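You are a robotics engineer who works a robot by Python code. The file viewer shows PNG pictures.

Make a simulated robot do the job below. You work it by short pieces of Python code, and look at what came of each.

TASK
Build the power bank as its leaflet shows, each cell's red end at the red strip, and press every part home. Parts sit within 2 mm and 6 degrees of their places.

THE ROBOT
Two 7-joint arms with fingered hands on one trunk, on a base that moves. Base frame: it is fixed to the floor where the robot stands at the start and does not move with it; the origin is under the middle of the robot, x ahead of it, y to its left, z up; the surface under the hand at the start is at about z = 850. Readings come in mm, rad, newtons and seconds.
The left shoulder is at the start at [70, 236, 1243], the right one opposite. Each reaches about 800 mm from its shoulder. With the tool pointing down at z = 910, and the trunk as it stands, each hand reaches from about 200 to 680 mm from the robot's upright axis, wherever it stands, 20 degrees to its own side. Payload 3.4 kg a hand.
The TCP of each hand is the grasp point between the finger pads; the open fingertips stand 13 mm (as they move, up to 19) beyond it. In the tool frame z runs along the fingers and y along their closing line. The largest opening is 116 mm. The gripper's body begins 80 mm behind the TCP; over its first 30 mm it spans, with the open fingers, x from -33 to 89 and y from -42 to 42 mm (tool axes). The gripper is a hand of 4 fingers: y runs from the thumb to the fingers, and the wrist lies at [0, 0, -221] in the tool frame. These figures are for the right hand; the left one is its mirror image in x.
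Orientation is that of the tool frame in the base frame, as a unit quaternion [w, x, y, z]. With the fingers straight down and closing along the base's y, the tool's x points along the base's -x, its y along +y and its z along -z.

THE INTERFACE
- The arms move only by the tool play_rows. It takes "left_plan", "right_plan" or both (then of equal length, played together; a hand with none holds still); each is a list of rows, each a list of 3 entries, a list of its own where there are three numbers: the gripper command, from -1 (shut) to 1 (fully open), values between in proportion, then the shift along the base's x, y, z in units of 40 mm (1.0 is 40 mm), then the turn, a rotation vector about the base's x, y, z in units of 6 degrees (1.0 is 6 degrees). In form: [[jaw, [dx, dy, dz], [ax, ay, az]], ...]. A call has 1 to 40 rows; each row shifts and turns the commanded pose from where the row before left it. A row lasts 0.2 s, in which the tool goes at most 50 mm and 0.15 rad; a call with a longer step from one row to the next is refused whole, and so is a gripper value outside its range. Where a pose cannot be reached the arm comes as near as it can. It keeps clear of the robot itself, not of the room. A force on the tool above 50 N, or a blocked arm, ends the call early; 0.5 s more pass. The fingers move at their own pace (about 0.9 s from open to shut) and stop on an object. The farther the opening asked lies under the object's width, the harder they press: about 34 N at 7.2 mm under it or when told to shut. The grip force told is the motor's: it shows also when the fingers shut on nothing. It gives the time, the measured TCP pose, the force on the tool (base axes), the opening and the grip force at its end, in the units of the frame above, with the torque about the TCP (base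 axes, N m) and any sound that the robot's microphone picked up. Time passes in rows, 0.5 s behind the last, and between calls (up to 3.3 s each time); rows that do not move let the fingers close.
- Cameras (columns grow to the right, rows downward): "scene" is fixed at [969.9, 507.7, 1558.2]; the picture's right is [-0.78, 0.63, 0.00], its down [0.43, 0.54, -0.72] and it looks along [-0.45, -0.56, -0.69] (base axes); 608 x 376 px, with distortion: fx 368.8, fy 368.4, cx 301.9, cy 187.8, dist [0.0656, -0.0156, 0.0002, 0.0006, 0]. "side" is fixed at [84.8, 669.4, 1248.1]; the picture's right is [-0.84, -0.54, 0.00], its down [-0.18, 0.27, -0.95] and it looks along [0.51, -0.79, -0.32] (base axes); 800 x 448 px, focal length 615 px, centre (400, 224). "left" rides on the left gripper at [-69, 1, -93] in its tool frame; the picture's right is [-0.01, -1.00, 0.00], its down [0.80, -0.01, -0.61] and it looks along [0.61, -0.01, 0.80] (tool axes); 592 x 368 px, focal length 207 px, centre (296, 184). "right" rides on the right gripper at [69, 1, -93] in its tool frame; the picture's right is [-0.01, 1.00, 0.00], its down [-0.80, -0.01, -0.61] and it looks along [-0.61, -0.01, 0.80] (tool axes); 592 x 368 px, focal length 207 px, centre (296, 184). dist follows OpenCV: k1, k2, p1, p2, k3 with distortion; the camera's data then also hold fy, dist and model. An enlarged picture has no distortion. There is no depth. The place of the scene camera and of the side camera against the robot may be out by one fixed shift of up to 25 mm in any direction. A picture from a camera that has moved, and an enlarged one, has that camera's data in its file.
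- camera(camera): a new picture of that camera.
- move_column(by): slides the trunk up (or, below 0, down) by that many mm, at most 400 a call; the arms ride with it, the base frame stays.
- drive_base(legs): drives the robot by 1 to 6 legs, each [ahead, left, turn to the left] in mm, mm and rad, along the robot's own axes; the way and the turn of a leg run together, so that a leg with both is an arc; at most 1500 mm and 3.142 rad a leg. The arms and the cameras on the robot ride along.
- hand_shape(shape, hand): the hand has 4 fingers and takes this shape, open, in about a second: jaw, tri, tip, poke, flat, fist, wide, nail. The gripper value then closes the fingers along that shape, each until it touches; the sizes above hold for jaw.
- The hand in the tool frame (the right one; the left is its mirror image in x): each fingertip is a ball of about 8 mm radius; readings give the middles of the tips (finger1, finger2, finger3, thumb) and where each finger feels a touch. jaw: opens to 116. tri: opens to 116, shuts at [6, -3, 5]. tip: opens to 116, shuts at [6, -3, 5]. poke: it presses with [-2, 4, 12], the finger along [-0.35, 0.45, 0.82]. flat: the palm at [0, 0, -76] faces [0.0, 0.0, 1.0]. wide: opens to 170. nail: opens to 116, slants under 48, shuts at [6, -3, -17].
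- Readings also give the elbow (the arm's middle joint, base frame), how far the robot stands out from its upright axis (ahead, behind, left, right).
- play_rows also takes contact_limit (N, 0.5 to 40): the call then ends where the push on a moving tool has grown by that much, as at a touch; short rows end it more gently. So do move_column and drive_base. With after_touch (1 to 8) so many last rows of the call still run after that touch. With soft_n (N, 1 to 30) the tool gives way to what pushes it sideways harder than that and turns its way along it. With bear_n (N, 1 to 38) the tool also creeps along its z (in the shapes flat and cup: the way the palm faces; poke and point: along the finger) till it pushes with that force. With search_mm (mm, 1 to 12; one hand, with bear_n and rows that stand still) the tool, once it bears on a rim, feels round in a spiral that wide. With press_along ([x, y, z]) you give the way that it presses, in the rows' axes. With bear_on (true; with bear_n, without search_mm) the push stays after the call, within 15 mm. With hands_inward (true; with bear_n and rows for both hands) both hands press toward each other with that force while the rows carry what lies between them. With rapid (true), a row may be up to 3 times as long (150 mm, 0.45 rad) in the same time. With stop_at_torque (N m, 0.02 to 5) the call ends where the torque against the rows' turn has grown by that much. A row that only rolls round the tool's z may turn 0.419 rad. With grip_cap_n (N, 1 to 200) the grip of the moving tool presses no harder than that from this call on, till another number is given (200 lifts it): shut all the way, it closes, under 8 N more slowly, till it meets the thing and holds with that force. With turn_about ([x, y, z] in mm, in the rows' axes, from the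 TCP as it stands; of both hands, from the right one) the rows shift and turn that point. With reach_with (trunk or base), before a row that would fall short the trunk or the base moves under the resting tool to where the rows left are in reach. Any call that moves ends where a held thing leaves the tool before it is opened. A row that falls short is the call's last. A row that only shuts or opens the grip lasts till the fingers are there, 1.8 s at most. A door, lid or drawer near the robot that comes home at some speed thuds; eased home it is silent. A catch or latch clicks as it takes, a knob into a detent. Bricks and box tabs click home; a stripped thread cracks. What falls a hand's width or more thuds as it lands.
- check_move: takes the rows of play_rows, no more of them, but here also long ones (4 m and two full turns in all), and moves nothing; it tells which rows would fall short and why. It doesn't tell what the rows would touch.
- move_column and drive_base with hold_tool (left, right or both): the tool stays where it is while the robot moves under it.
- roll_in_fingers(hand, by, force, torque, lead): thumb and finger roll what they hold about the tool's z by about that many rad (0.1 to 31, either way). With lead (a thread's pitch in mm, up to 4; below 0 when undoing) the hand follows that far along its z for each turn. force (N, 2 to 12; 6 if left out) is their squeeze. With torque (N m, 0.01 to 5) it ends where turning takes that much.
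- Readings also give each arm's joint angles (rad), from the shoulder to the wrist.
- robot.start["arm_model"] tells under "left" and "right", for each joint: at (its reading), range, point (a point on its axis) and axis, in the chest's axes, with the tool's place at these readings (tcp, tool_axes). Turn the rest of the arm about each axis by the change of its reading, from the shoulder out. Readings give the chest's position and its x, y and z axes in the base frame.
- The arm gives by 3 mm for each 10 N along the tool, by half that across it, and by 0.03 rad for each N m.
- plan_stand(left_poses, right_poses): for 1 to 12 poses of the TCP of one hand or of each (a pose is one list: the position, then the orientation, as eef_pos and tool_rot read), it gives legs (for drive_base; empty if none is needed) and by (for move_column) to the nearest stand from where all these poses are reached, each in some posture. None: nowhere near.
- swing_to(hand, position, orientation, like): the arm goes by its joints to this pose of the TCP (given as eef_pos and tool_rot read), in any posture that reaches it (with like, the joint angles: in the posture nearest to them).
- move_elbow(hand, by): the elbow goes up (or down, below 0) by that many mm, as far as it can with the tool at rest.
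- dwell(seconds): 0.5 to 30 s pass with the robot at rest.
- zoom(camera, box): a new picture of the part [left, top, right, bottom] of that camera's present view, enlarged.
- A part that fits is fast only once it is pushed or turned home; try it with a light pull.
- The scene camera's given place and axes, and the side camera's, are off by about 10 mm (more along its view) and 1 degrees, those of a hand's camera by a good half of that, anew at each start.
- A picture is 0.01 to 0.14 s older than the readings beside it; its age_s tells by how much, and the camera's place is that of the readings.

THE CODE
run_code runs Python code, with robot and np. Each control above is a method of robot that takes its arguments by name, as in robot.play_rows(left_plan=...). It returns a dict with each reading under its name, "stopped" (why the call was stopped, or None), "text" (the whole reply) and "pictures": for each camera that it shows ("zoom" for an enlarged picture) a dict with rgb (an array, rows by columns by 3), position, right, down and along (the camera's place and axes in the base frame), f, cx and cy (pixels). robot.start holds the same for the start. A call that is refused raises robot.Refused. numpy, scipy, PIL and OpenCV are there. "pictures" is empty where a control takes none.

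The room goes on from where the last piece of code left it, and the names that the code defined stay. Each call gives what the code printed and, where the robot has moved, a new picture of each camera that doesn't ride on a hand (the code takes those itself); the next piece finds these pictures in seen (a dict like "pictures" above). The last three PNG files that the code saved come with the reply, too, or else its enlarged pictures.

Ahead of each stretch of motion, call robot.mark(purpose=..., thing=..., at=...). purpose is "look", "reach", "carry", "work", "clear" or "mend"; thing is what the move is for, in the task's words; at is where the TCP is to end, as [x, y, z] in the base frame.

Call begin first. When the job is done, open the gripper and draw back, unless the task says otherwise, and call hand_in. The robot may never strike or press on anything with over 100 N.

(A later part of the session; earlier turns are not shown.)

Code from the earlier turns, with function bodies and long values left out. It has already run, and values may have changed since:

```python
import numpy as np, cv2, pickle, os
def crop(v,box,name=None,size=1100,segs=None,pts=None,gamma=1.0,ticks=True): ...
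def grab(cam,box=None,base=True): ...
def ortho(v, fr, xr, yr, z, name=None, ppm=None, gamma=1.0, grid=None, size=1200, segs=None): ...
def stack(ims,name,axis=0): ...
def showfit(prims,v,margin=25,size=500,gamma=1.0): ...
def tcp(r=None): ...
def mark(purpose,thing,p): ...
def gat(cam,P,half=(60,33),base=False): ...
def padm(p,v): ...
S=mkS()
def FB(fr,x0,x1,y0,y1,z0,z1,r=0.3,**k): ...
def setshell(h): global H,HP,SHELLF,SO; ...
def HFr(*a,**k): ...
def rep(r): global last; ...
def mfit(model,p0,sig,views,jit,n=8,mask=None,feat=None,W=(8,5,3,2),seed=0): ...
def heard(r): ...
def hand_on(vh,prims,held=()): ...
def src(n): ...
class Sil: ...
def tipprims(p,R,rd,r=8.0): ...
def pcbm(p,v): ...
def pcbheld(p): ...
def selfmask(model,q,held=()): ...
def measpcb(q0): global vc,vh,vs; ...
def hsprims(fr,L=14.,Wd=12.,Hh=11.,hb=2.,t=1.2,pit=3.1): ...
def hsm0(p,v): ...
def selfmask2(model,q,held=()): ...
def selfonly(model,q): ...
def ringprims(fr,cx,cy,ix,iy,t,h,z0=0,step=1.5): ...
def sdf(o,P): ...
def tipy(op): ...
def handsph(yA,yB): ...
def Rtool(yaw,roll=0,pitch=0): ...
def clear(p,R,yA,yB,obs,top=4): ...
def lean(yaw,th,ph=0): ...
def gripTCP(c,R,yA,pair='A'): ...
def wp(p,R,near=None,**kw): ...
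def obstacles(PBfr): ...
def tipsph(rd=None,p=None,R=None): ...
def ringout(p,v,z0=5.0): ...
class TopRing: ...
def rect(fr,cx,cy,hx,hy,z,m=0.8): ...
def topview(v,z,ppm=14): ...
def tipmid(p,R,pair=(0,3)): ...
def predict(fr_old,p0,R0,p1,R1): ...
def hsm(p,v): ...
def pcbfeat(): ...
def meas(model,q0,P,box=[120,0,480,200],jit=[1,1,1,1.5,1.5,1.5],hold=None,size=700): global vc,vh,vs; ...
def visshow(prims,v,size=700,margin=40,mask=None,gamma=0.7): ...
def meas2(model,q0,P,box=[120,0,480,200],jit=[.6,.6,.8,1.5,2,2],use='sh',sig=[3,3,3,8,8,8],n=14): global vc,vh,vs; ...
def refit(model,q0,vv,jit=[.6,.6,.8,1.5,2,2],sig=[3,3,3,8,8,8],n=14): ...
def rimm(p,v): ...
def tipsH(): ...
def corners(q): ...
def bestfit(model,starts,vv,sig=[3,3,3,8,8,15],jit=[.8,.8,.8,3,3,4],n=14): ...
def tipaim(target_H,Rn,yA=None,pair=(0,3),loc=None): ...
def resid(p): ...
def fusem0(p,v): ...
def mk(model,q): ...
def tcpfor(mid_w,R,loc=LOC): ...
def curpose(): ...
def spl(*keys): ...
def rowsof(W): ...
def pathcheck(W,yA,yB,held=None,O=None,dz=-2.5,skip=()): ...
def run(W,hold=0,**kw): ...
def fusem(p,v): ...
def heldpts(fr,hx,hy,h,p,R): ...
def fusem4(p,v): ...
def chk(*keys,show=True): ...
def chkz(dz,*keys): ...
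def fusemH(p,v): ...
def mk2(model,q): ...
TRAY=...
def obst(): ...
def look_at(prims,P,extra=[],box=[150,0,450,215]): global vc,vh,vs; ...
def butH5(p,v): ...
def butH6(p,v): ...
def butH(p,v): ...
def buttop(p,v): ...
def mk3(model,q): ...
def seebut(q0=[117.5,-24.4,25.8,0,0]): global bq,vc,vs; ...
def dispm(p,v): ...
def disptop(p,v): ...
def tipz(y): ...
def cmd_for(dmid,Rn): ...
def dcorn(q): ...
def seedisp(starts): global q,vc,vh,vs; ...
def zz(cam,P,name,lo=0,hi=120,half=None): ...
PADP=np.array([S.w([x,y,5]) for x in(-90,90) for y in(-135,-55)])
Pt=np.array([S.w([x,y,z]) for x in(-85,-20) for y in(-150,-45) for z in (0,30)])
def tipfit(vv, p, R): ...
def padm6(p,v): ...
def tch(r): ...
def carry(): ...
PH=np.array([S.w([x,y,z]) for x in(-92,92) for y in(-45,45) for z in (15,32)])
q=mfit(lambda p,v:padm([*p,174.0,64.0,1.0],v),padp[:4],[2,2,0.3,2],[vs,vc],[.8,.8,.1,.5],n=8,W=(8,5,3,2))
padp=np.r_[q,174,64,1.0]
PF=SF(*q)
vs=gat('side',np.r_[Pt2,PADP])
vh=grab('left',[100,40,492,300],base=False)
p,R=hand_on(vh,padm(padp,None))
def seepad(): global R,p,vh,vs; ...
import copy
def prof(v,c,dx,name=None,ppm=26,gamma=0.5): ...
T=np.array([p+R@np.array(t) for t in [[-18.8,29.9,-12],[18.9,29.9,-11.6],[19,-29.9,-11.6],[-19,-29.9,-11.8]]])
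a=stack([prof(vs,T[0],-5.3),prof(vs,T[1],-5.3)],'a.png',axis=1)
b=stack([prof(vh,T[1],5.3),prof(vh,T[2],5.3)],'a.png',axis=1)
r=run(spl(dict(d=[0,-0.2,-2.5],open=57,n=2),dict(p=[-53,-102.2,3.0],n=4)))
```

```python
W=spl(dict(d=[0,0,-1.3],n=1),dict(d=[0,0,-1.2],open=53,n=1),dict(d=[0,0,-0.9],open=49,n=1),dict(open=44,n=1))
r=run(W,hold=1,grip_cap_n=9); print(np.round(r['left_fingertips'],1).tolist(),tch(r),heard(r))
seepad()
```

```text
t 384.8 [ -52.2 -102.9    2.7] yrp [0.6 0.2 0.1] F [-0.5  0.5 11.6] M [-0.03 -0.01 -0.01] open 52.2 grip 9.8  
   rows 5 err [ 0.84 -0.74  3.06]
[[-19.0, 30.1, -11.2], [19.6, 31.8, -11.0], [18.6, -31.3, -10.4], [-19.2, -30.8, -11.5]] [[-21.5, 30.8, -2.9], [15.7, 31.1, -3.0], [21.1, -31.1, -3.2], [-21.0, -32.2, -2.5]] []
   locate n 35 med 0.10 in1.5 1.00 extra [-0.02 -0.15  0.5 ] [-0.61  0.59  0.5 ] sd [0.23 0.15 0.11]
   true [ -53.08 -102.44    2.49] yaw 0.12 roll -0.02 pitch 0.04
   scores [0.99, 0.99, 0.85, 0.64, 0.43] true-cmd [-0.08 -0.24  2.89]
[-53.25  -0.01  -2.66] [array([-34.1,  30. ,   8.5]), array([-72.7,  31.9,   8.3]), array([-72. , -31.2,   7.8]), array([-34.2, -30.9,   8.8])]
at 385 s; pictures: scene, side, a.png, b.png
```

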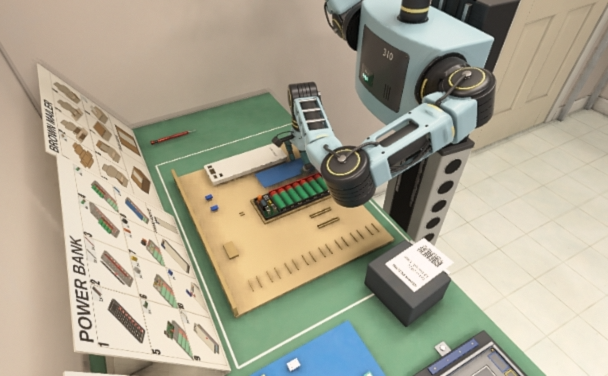

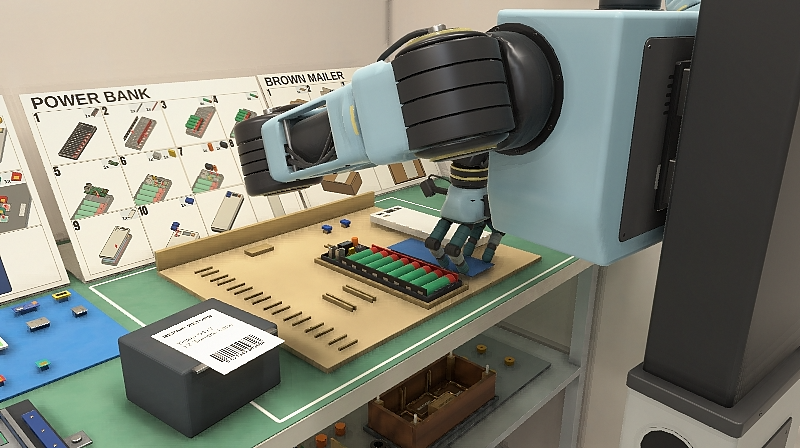

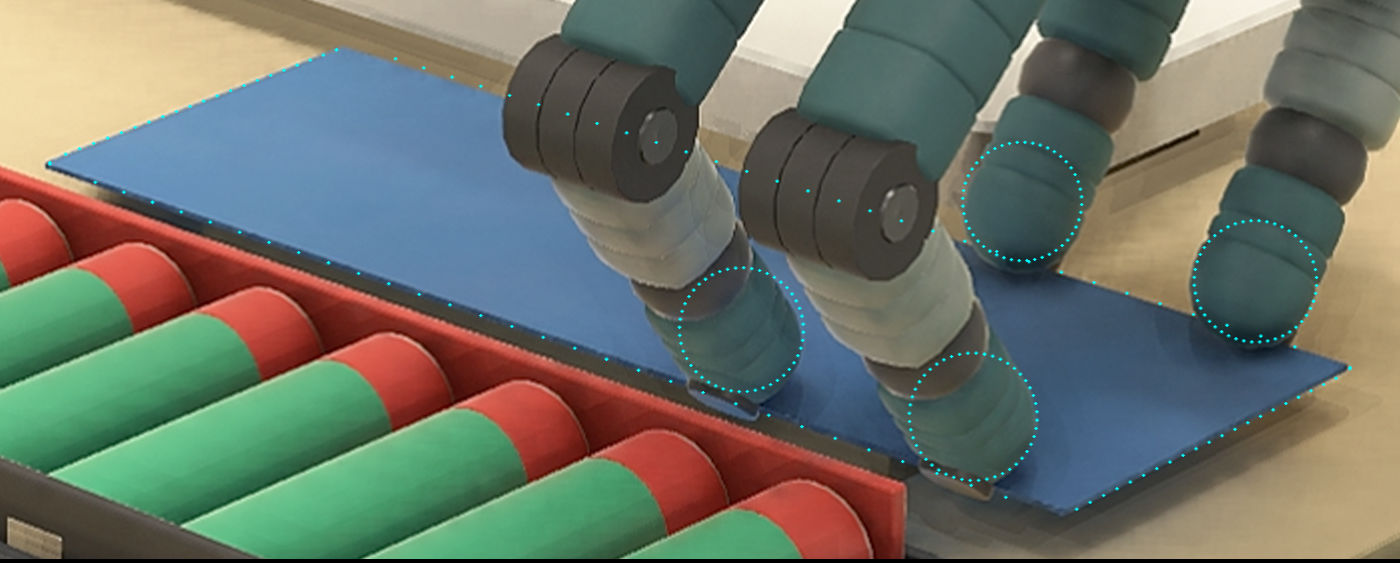

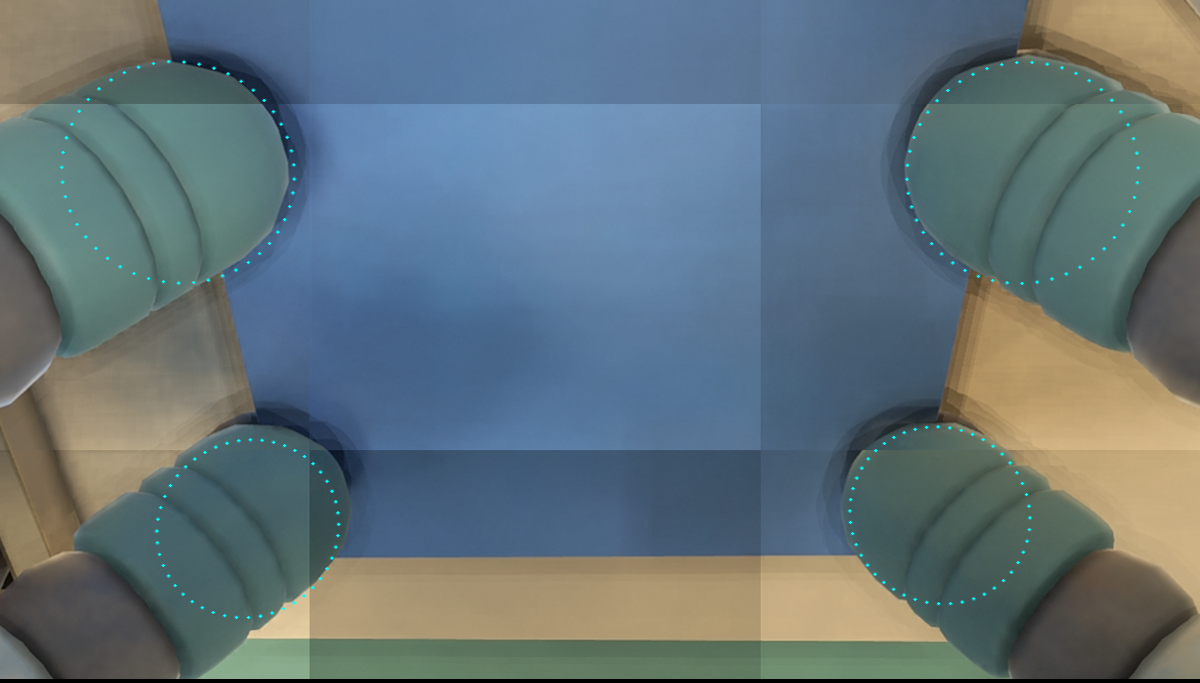

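```python
mark('carry','blue pad',[-53,-102.4,7])
r=run(spl(dict(d=[0,0,8.5],n=5))); print(np.round(r['left_fingertips'],1).tolist(),tch(r),heard(r))
vh=grab('left',[100,40,492,270],base=False); vh.read=last
vs=gat('side',np.r_[Pt,PADP]); vc=gat('scene',PADP)
stack([showfit(padm(padp,None),vs,size=1400,gamma=.8,margin=50)],'a.png'); crop(vh,[600,240,2950,1600],'b.png',size=1000)
```

```text
t 386.2 [ -53.  -102.     6.5] yrp [0.6 0.1 0.2] F [-0.5  0.5 -0.3] M [0.03 0.   0.01] open 52.1 grip 9.1  
   rows 5 err [-0.03  0.23 -1.64]
[[-19.0, 30.1, -11.2], [19.1, 29.3, -10.3], [18.9, -30.7, -10.2], [-19.2, -30.8, -11.5]] [[-21.0, 30.8, -3.7], [16.1, 30.7, -2.6], [20.6, -31.3, -3.1], [-21.7, -31.9, -2.8]] []
at 386 s; pictures: scene, side, a.png, b.png
```

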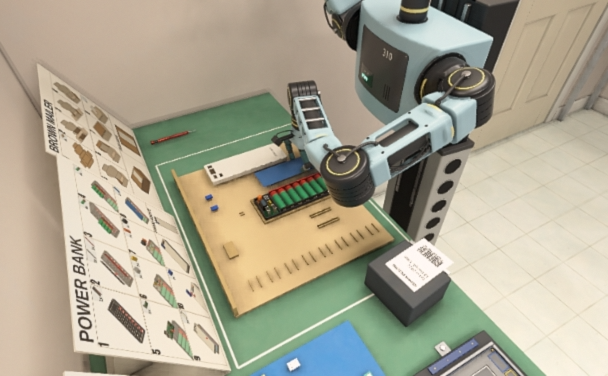

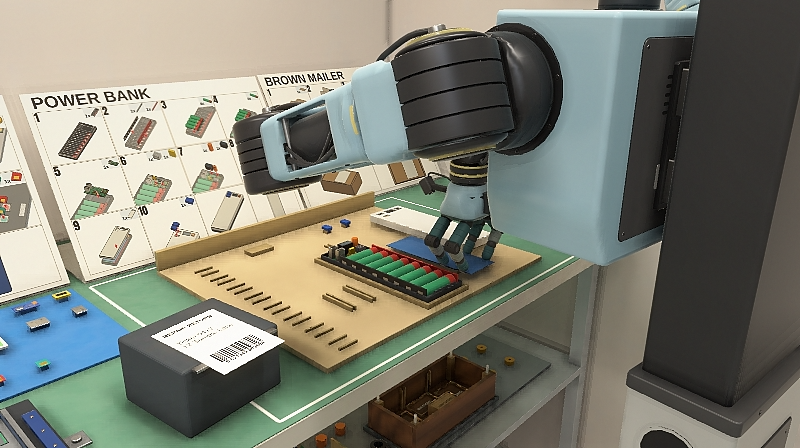

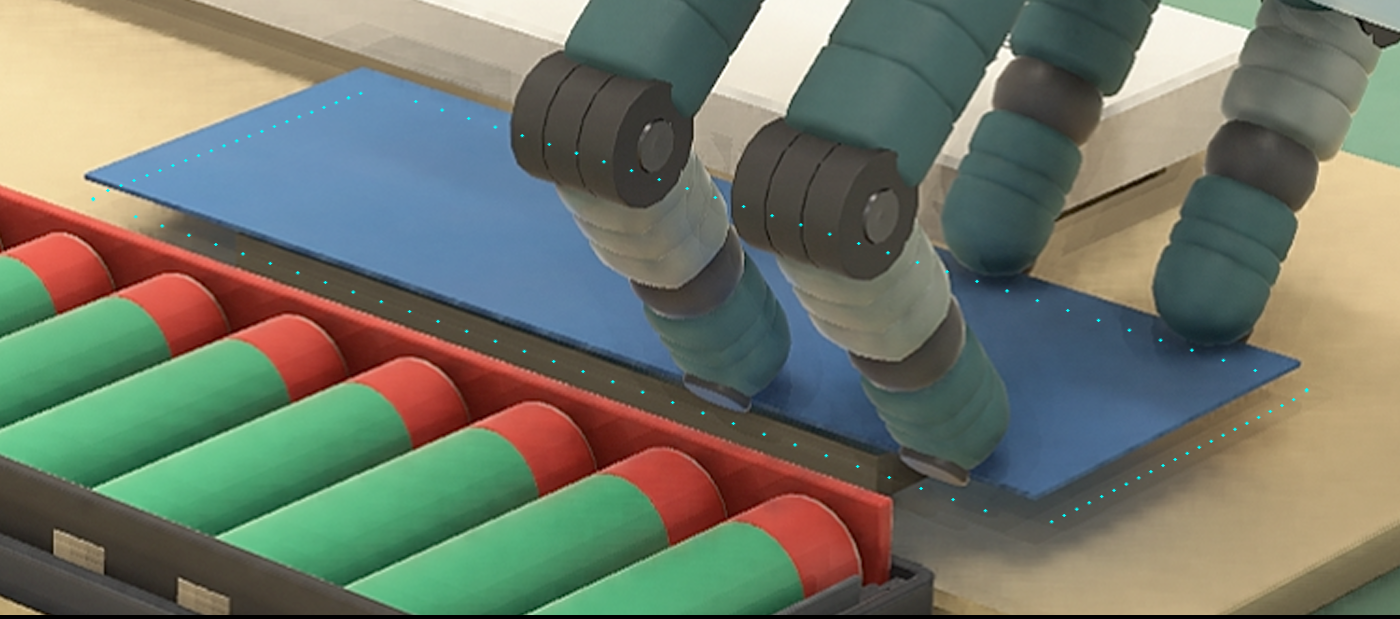

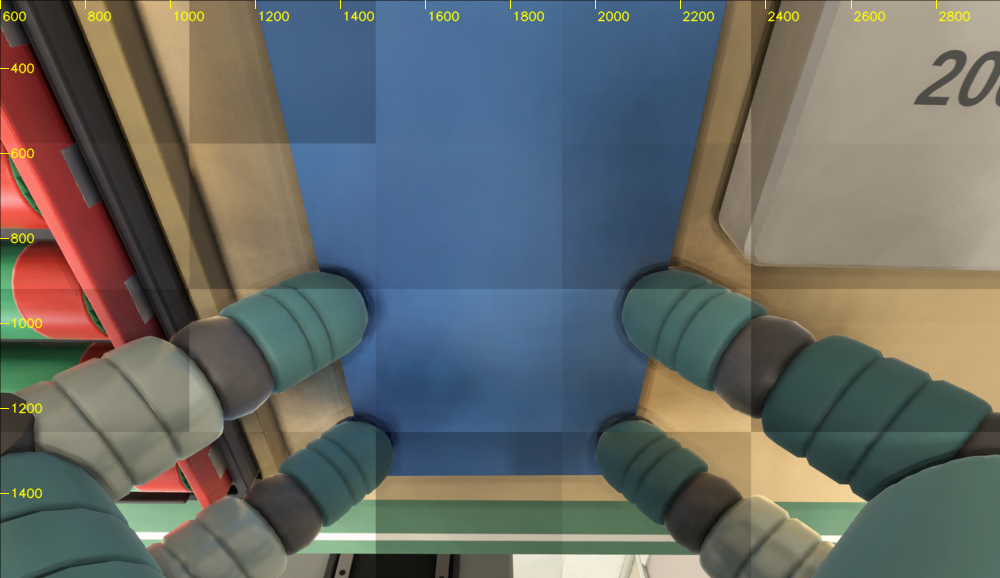

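```python
TRAY.pop('pad',None)
hx=S.l(H.w([-53.25,0,0]))
mark('carry','blue pad',[hx[0],hx[1],19.5])
W=spl(dict(p=[-53,-98,24],n=2),dict(p=[-53,-75,33],n=2),dict(p=[hx[0],-16,33],yaw=0.1,n=4),dict(p=[hx[0],hx[1]-0.3,24.5],n=3))
r=run(W); print(np.round(r['left_fingertips'],1).tolist(),tch(r),heard(r))
def padm6(p,v): return [FB(HFr(*p[:6]),-87,87,-32,32,-1,0,0.1,step=5)]
def seepad2(q0):
    global vs,vc,vh,q
    vs=gat('side',PH); vc=gat('scene',PH); vh=grab('left',[100,0,492,270],base=False); vh.read=last
    q=mfit(padm6,q0,[3,3,3,2,2,2],[vs,vc],[.8,.8,.8,.5,.5,.5],n=10,W=(8,5,3,2))
    pr=padm6(q,None); f=HFr(*q); print([np.round(H.l(f.w([x,y,0])),1) for x in(-87,87) for y in(-32,32)])
    stack([showfit(pr,vs,size=1300,margin=40,gamma=0.8),showfit(pr,vc,size=1300,margin=20,gamma=0.8)],'a.png'); crop(vh,[600,0,2950,1600],'b.png',size=1000)
z=S.l(tcp()[0])[2]+2.7
seepad2([0,0,z,0,0,0])
```

```text
t 388.8 [-54.3  -0.7  24. ] yrp [ 0.2 -0.1 -0. ] F [-0.   0.3 -0.3] M [0.03 0.   0.02] open 52.0 grip 9.2  
   rows 11 err [-0.84 -0.14 -0.54]
[[-18.3, 29.6, -10.7], [19.5, 28.8, -11.4], [19.0, -30.3, -10.6], [-19.0, -30.6, -10.0]] [[-20.9, 30.9, -3.6], [15.9, 31.2, -3.0], [20.4, -29.8, -2.4], [-23.0, -31.1, -2.3]] []
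score 0.79 (10 of 10) fit [-0.68, 0.37, 26.75, 0.19, 0.94, 0.02] [('side', 79, 0.2), ('scene', 86, 0.23)]
[array([-87.6, -31.9,  26.3]), array([-87.8,  32.1,  27.3]), array([ 86.4, -31.3,  26.2]), array([86.2, 32.7, 27.2])]
at 389 s; pictures: scene, side, a.png, b.png
```

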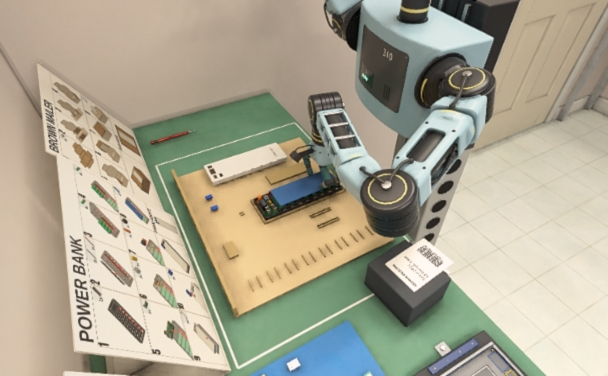

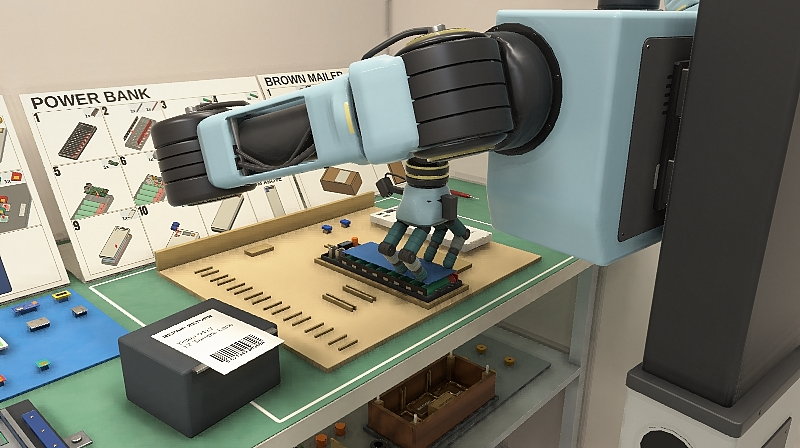

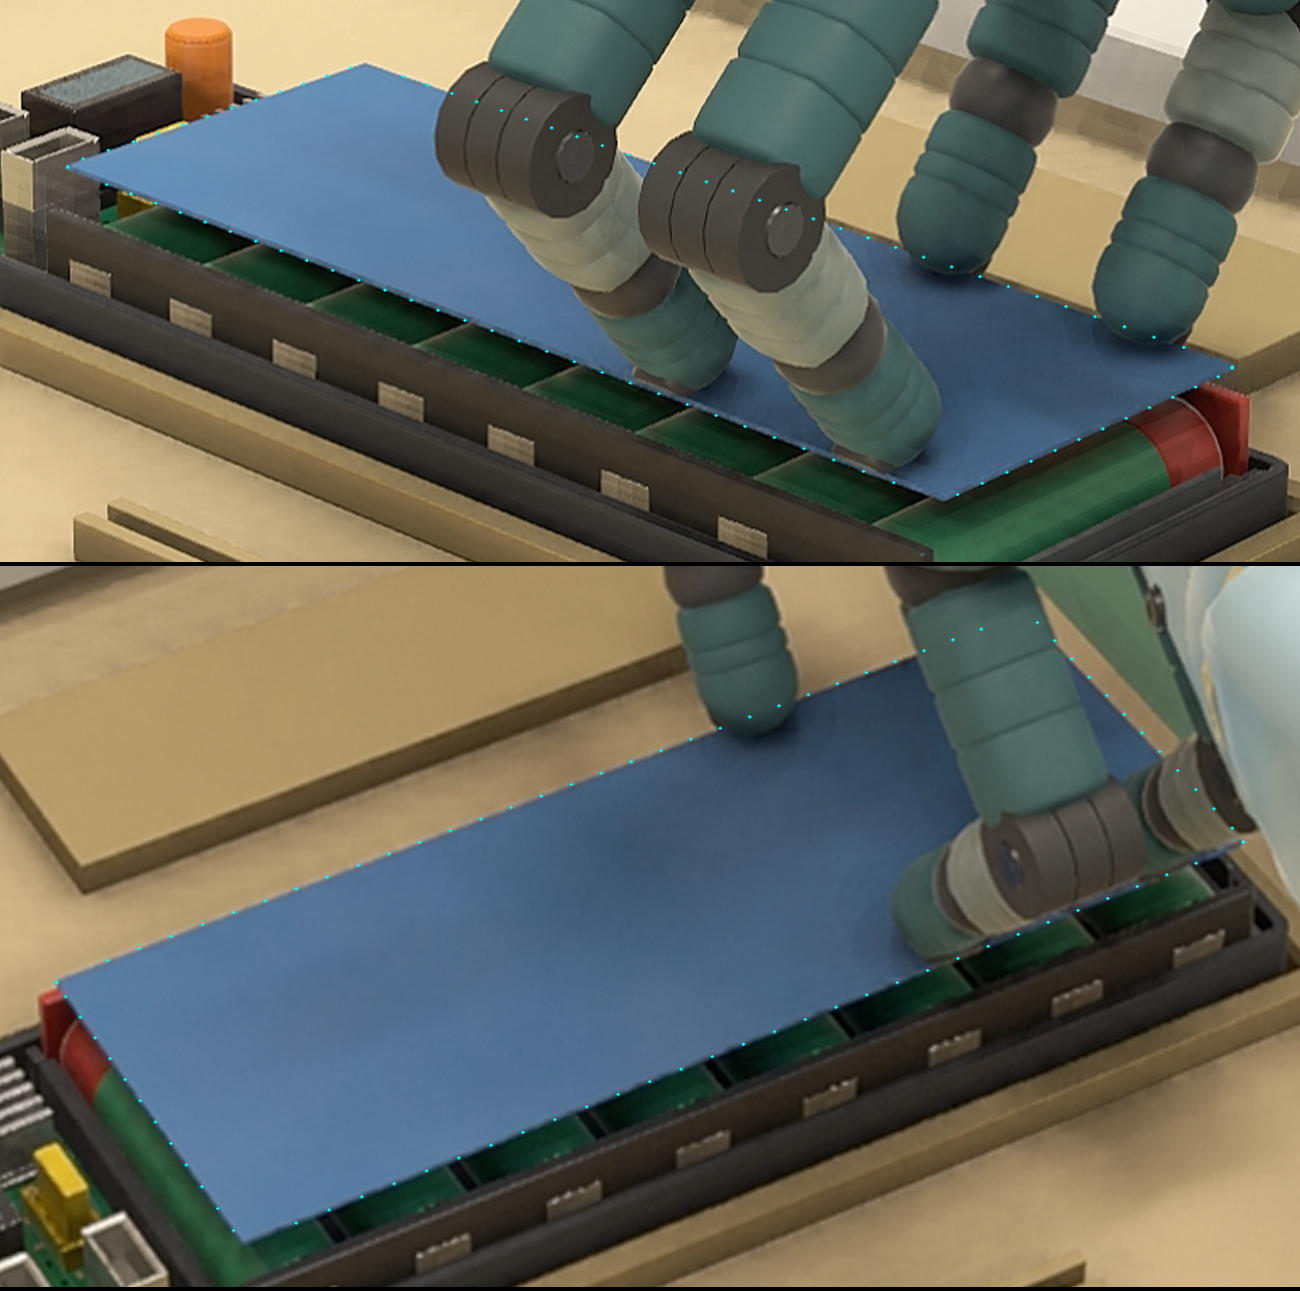

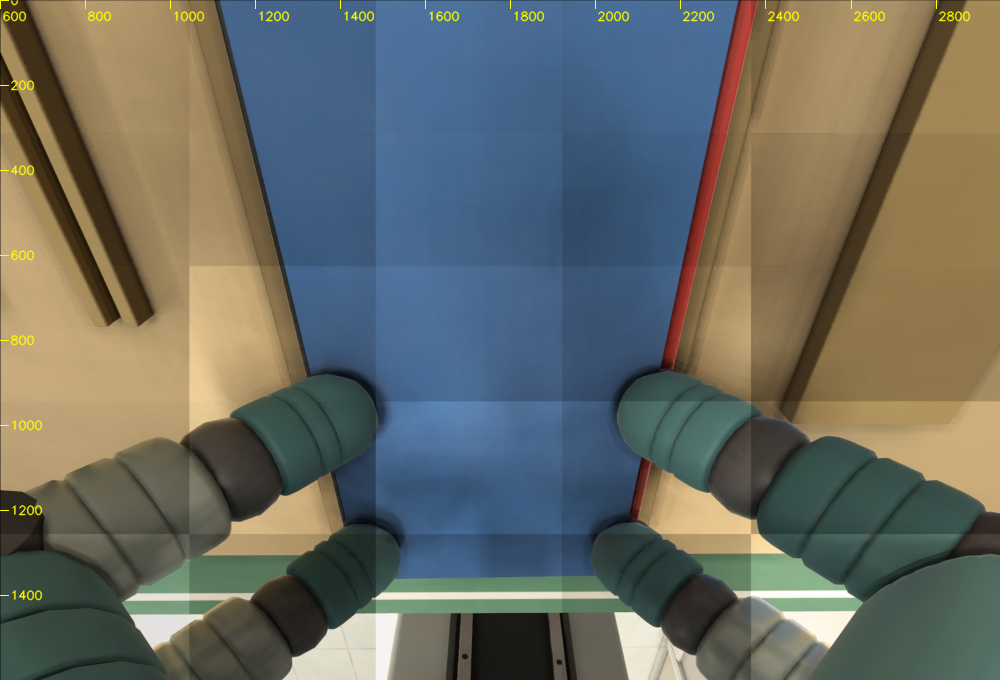

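```python
c=curpose()
r=run(spl(dict(d=[0.7,-0.3,-2.6],yaw=c[3]-0.15,pitch=1.6,n=3)),contact_limit=3); print(tch(r),heard(r))
seepad2([0,0,22.7,0,0.9,1.6])
```

```text
t 389.9 [-53.6   1.2  20.7] yrp [ 0.2 -0.1  1.5] F [-0.1 -1.4 -0.4] M [ 0.04 -0.12 -0.04] open 45.8 grip 8.4  
   rows 3 err [-0.84  2.1  -1.24]
[[-21.0, 20.9, -3.9], [20.9, 32.2, -2.7], [21.7, -29.5, -2.3], [-20.9, -29.1, -2.7]] []
score 0.82 (4 of 10) fit [0.13, 3.77, 22.0, 0.3, 0.95, 1.08] [('side', 78, 0.17), ('scene', 86, 0.27)]
[array([-86.7, -28.7,  23.1]), array([-87. ,  35.3,  24.2]), array([ 87.3, -27.8,  19.8]), array([87. , 36.2, 20.9])]
at 390 s; pictures: scene, side, a.png, b.png
```

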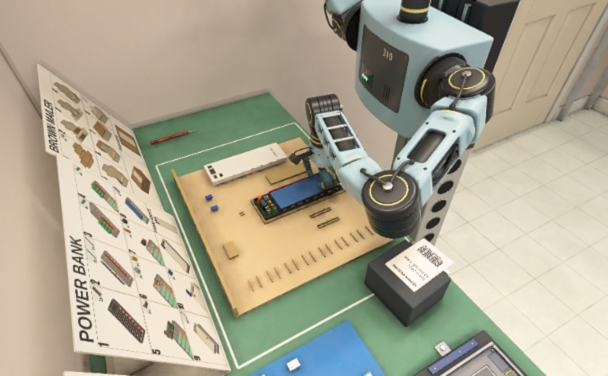

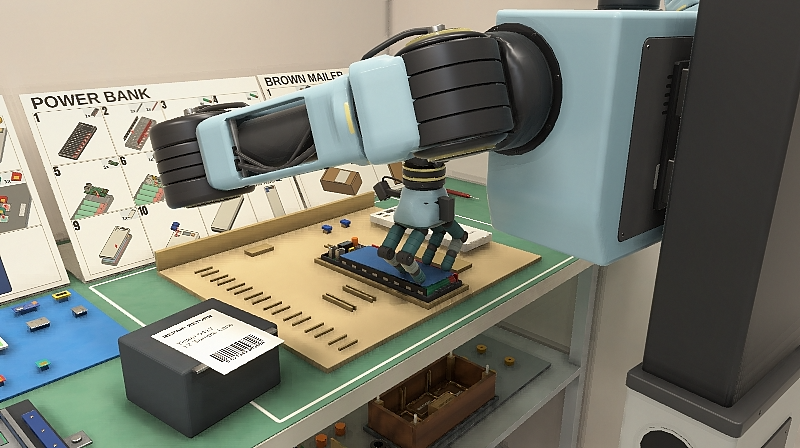

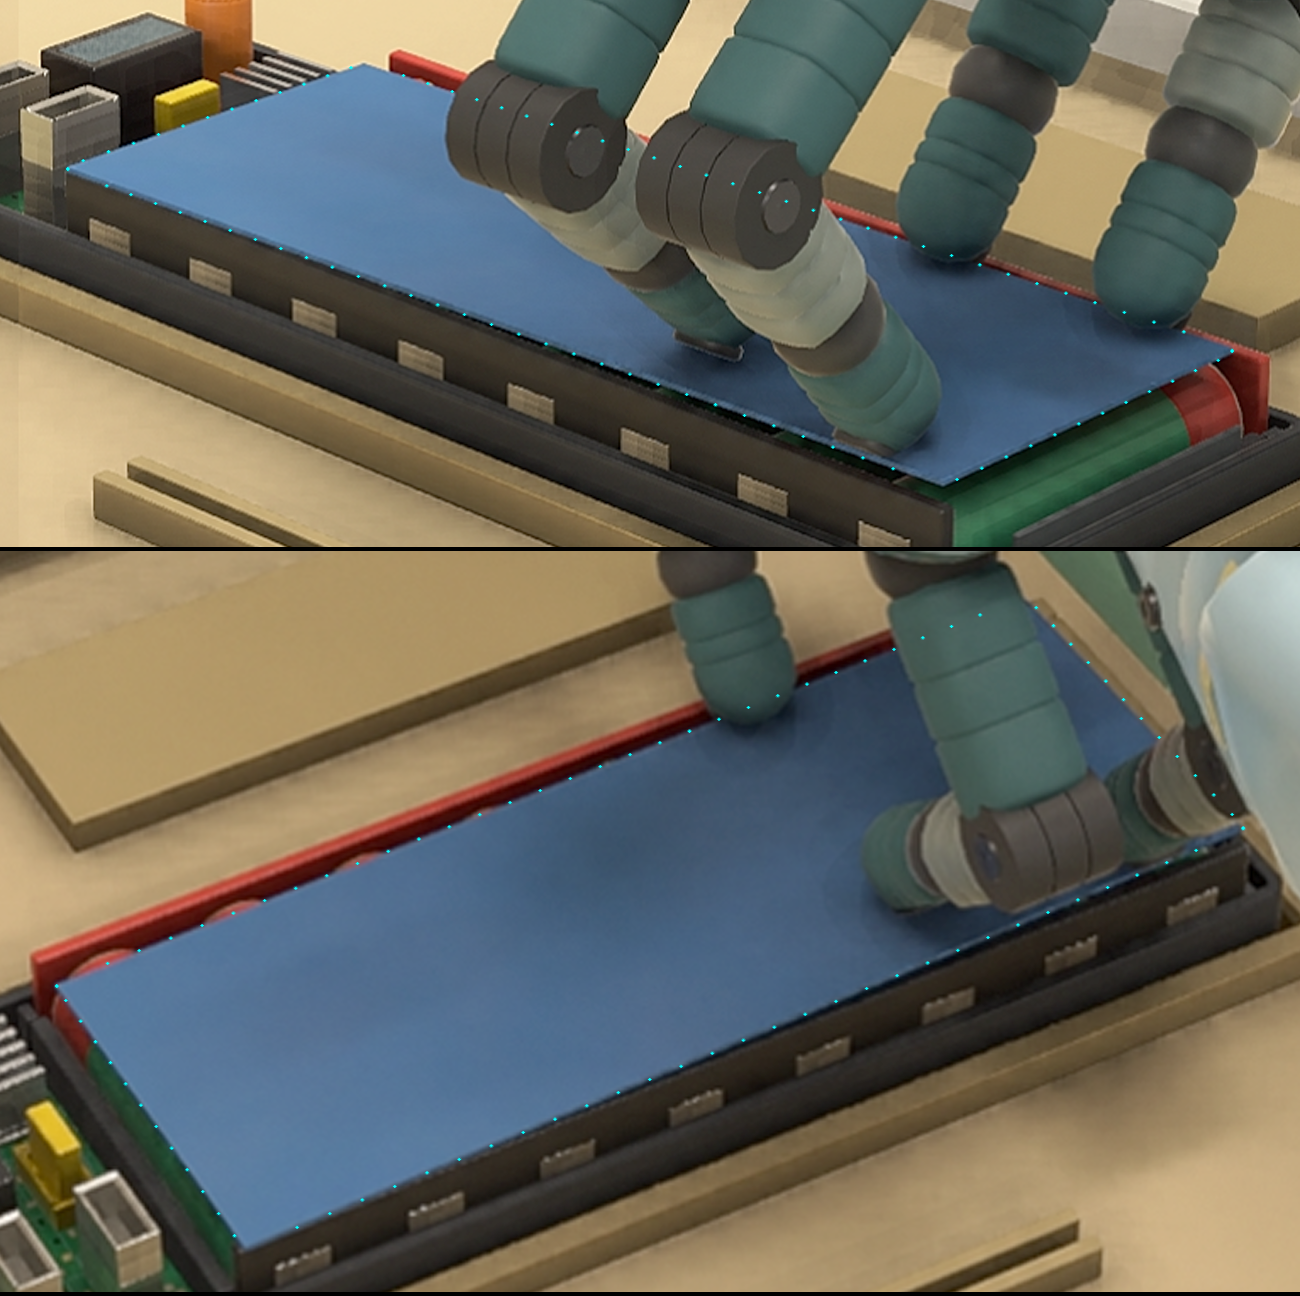

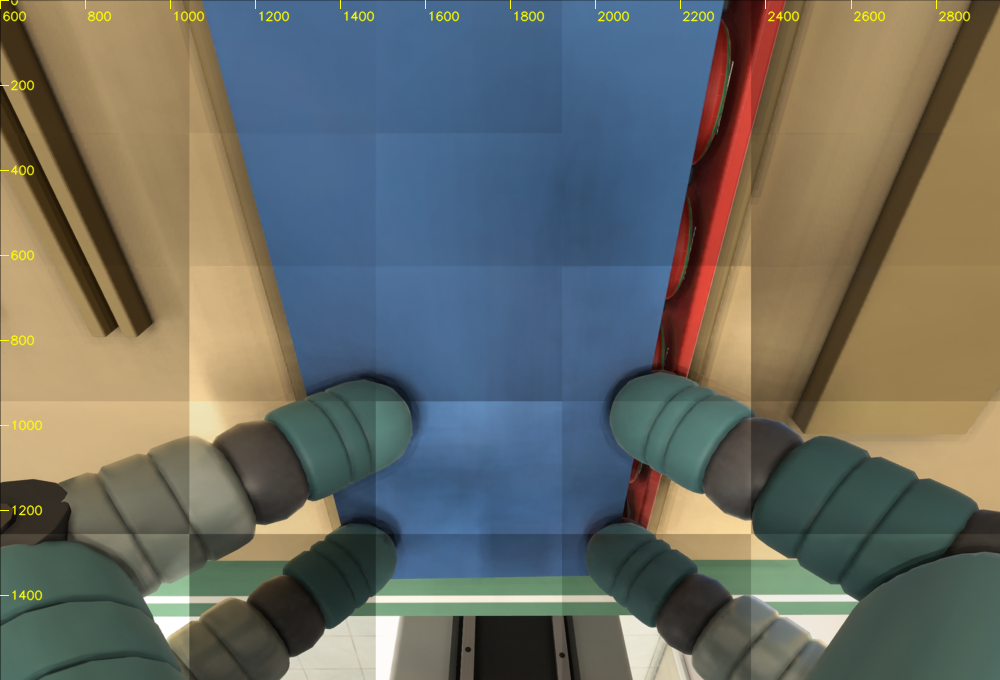

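```python
c=curpose()
r=run(spl(dict(d=[0,-3.2,-0.8],yaw=c[3]-0.2,pitch=1.2,n=3))); print(tch(r),heard(r))
seepad2([0,0.5,21.5,0,0.9,1.1])
```

```text
t 390.7 [-53.7  -3.2  20.6] yrp [0.1 0.  1.4] F [-0.5  0.2  0.5] M [ 0.03 -0.06 -0.01] open 45.8 grip 8.9  
   rows 3 err [-0.93  0.93 -0.54]
[[-21.4, 20.9, -4.7], [21.0, 33.3, -2.9], [20.3, -29.5, -1.9], [-22.4, -28.7, -3.4]] []
score 0.81 (8 of 10) fit [0.27, 1.26, 22.02, 0.44, 0.93, 1.1] [('side', 77, 0.23), ('scene', 86, 0.24)]
[array([-86.5, -31.4,  23.2]), array([-86.9,  32.6,  24.2]), array([ 87.5, -30.1,  19.8]), array([87. , 33.9, 20.9])]
at 391 s; pictures: scene, side, a.png, b.png
```

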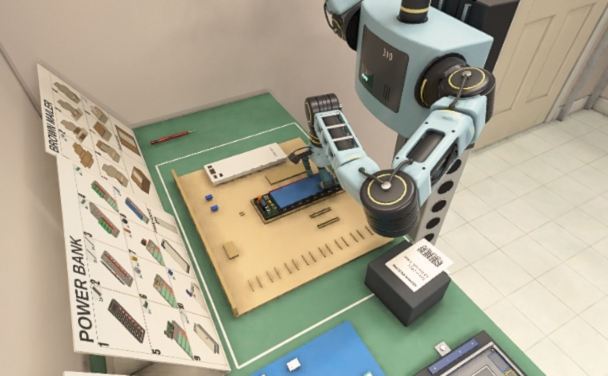

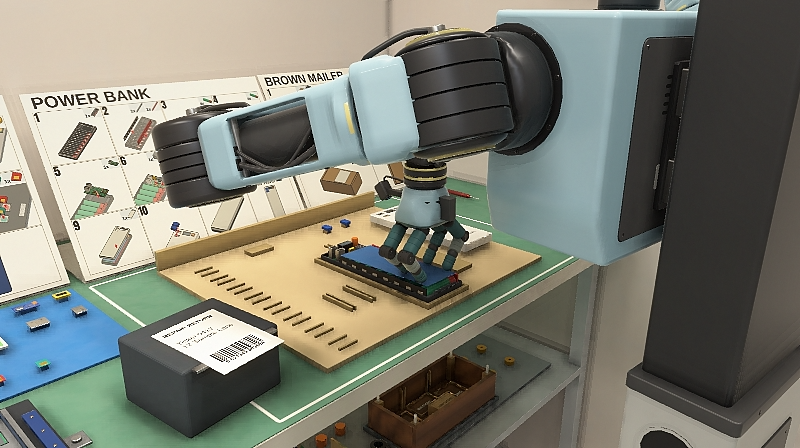

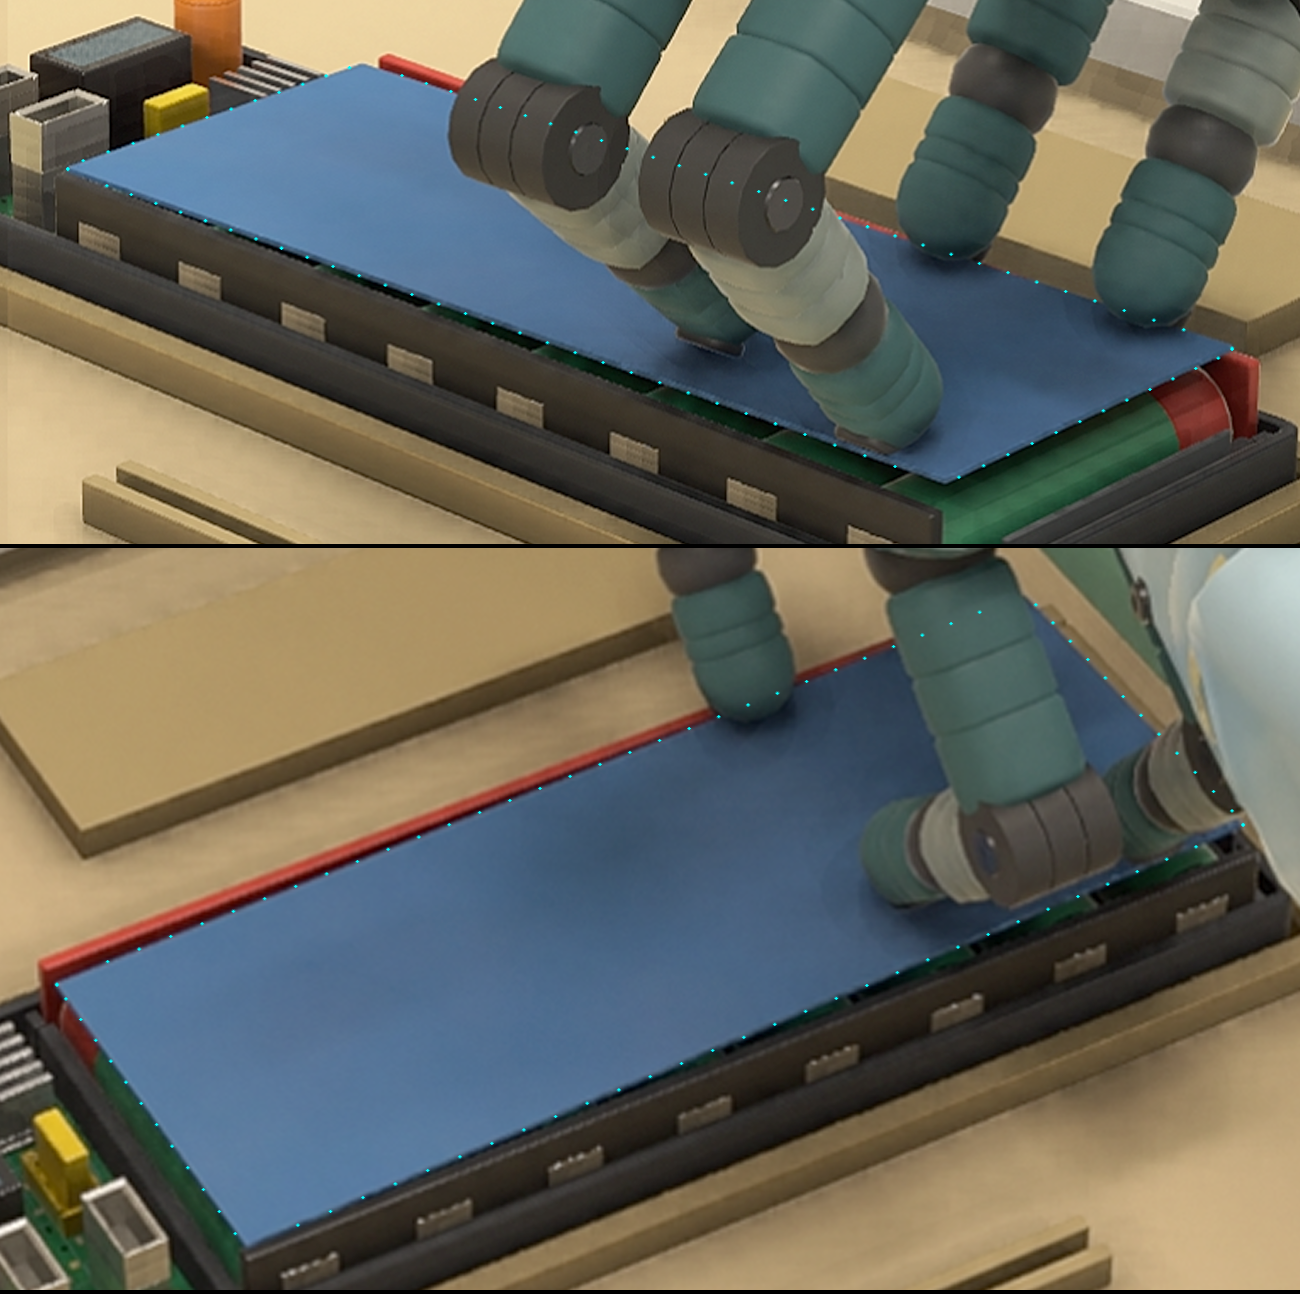

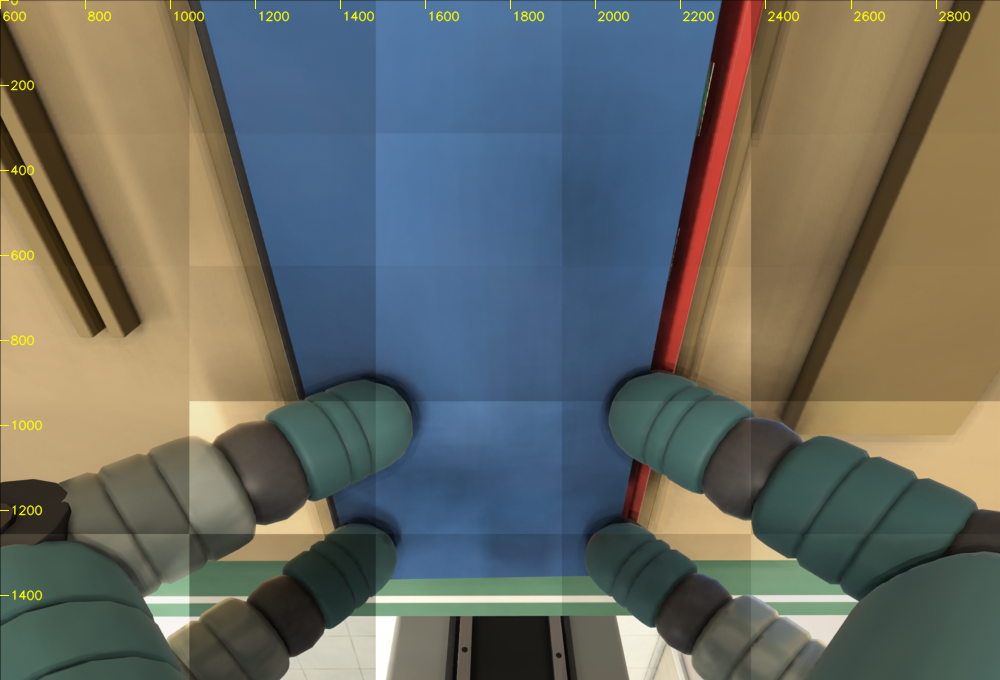

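```python
mark('clear','blue pad',[-52,-3,32])
r=run(spl(dict(d=[0,0,1.6],n=1),dict(d=[0,0,3.5],open=60,n=1),dict(d=[1.5,1,7],pitch=0,n=3))); print(tch(r),heard(r))
seepad2([0,0,19.6,0,0,0])
```

```text
t 391.9 [-52.1  -4.8  31. ] yrp [-0.3 -0.1  0.2] F [-0.7  0.9  0. ] M [ 0.02 -0.02  0.  ] open 59.8 grip 0.1  
   rows 5 err [-0.84 -1.74 -2.24]
[] []
score 0.80 (8 of 10) fit [0.96, 0.15, 19.7, -0.8, 0.9, 0.11] [('side', 85, 0.37), ('scene', 86, 0.21)]
[array([-86.5, -30.6,  19.4]), array([-85.6,  33.4,  20.4]), array([ 87.5, -33.1,  19. ]), array([88.4, 30.9, 20. ])]
at 392 s; pictures: scene, side, a.png, b.png
```

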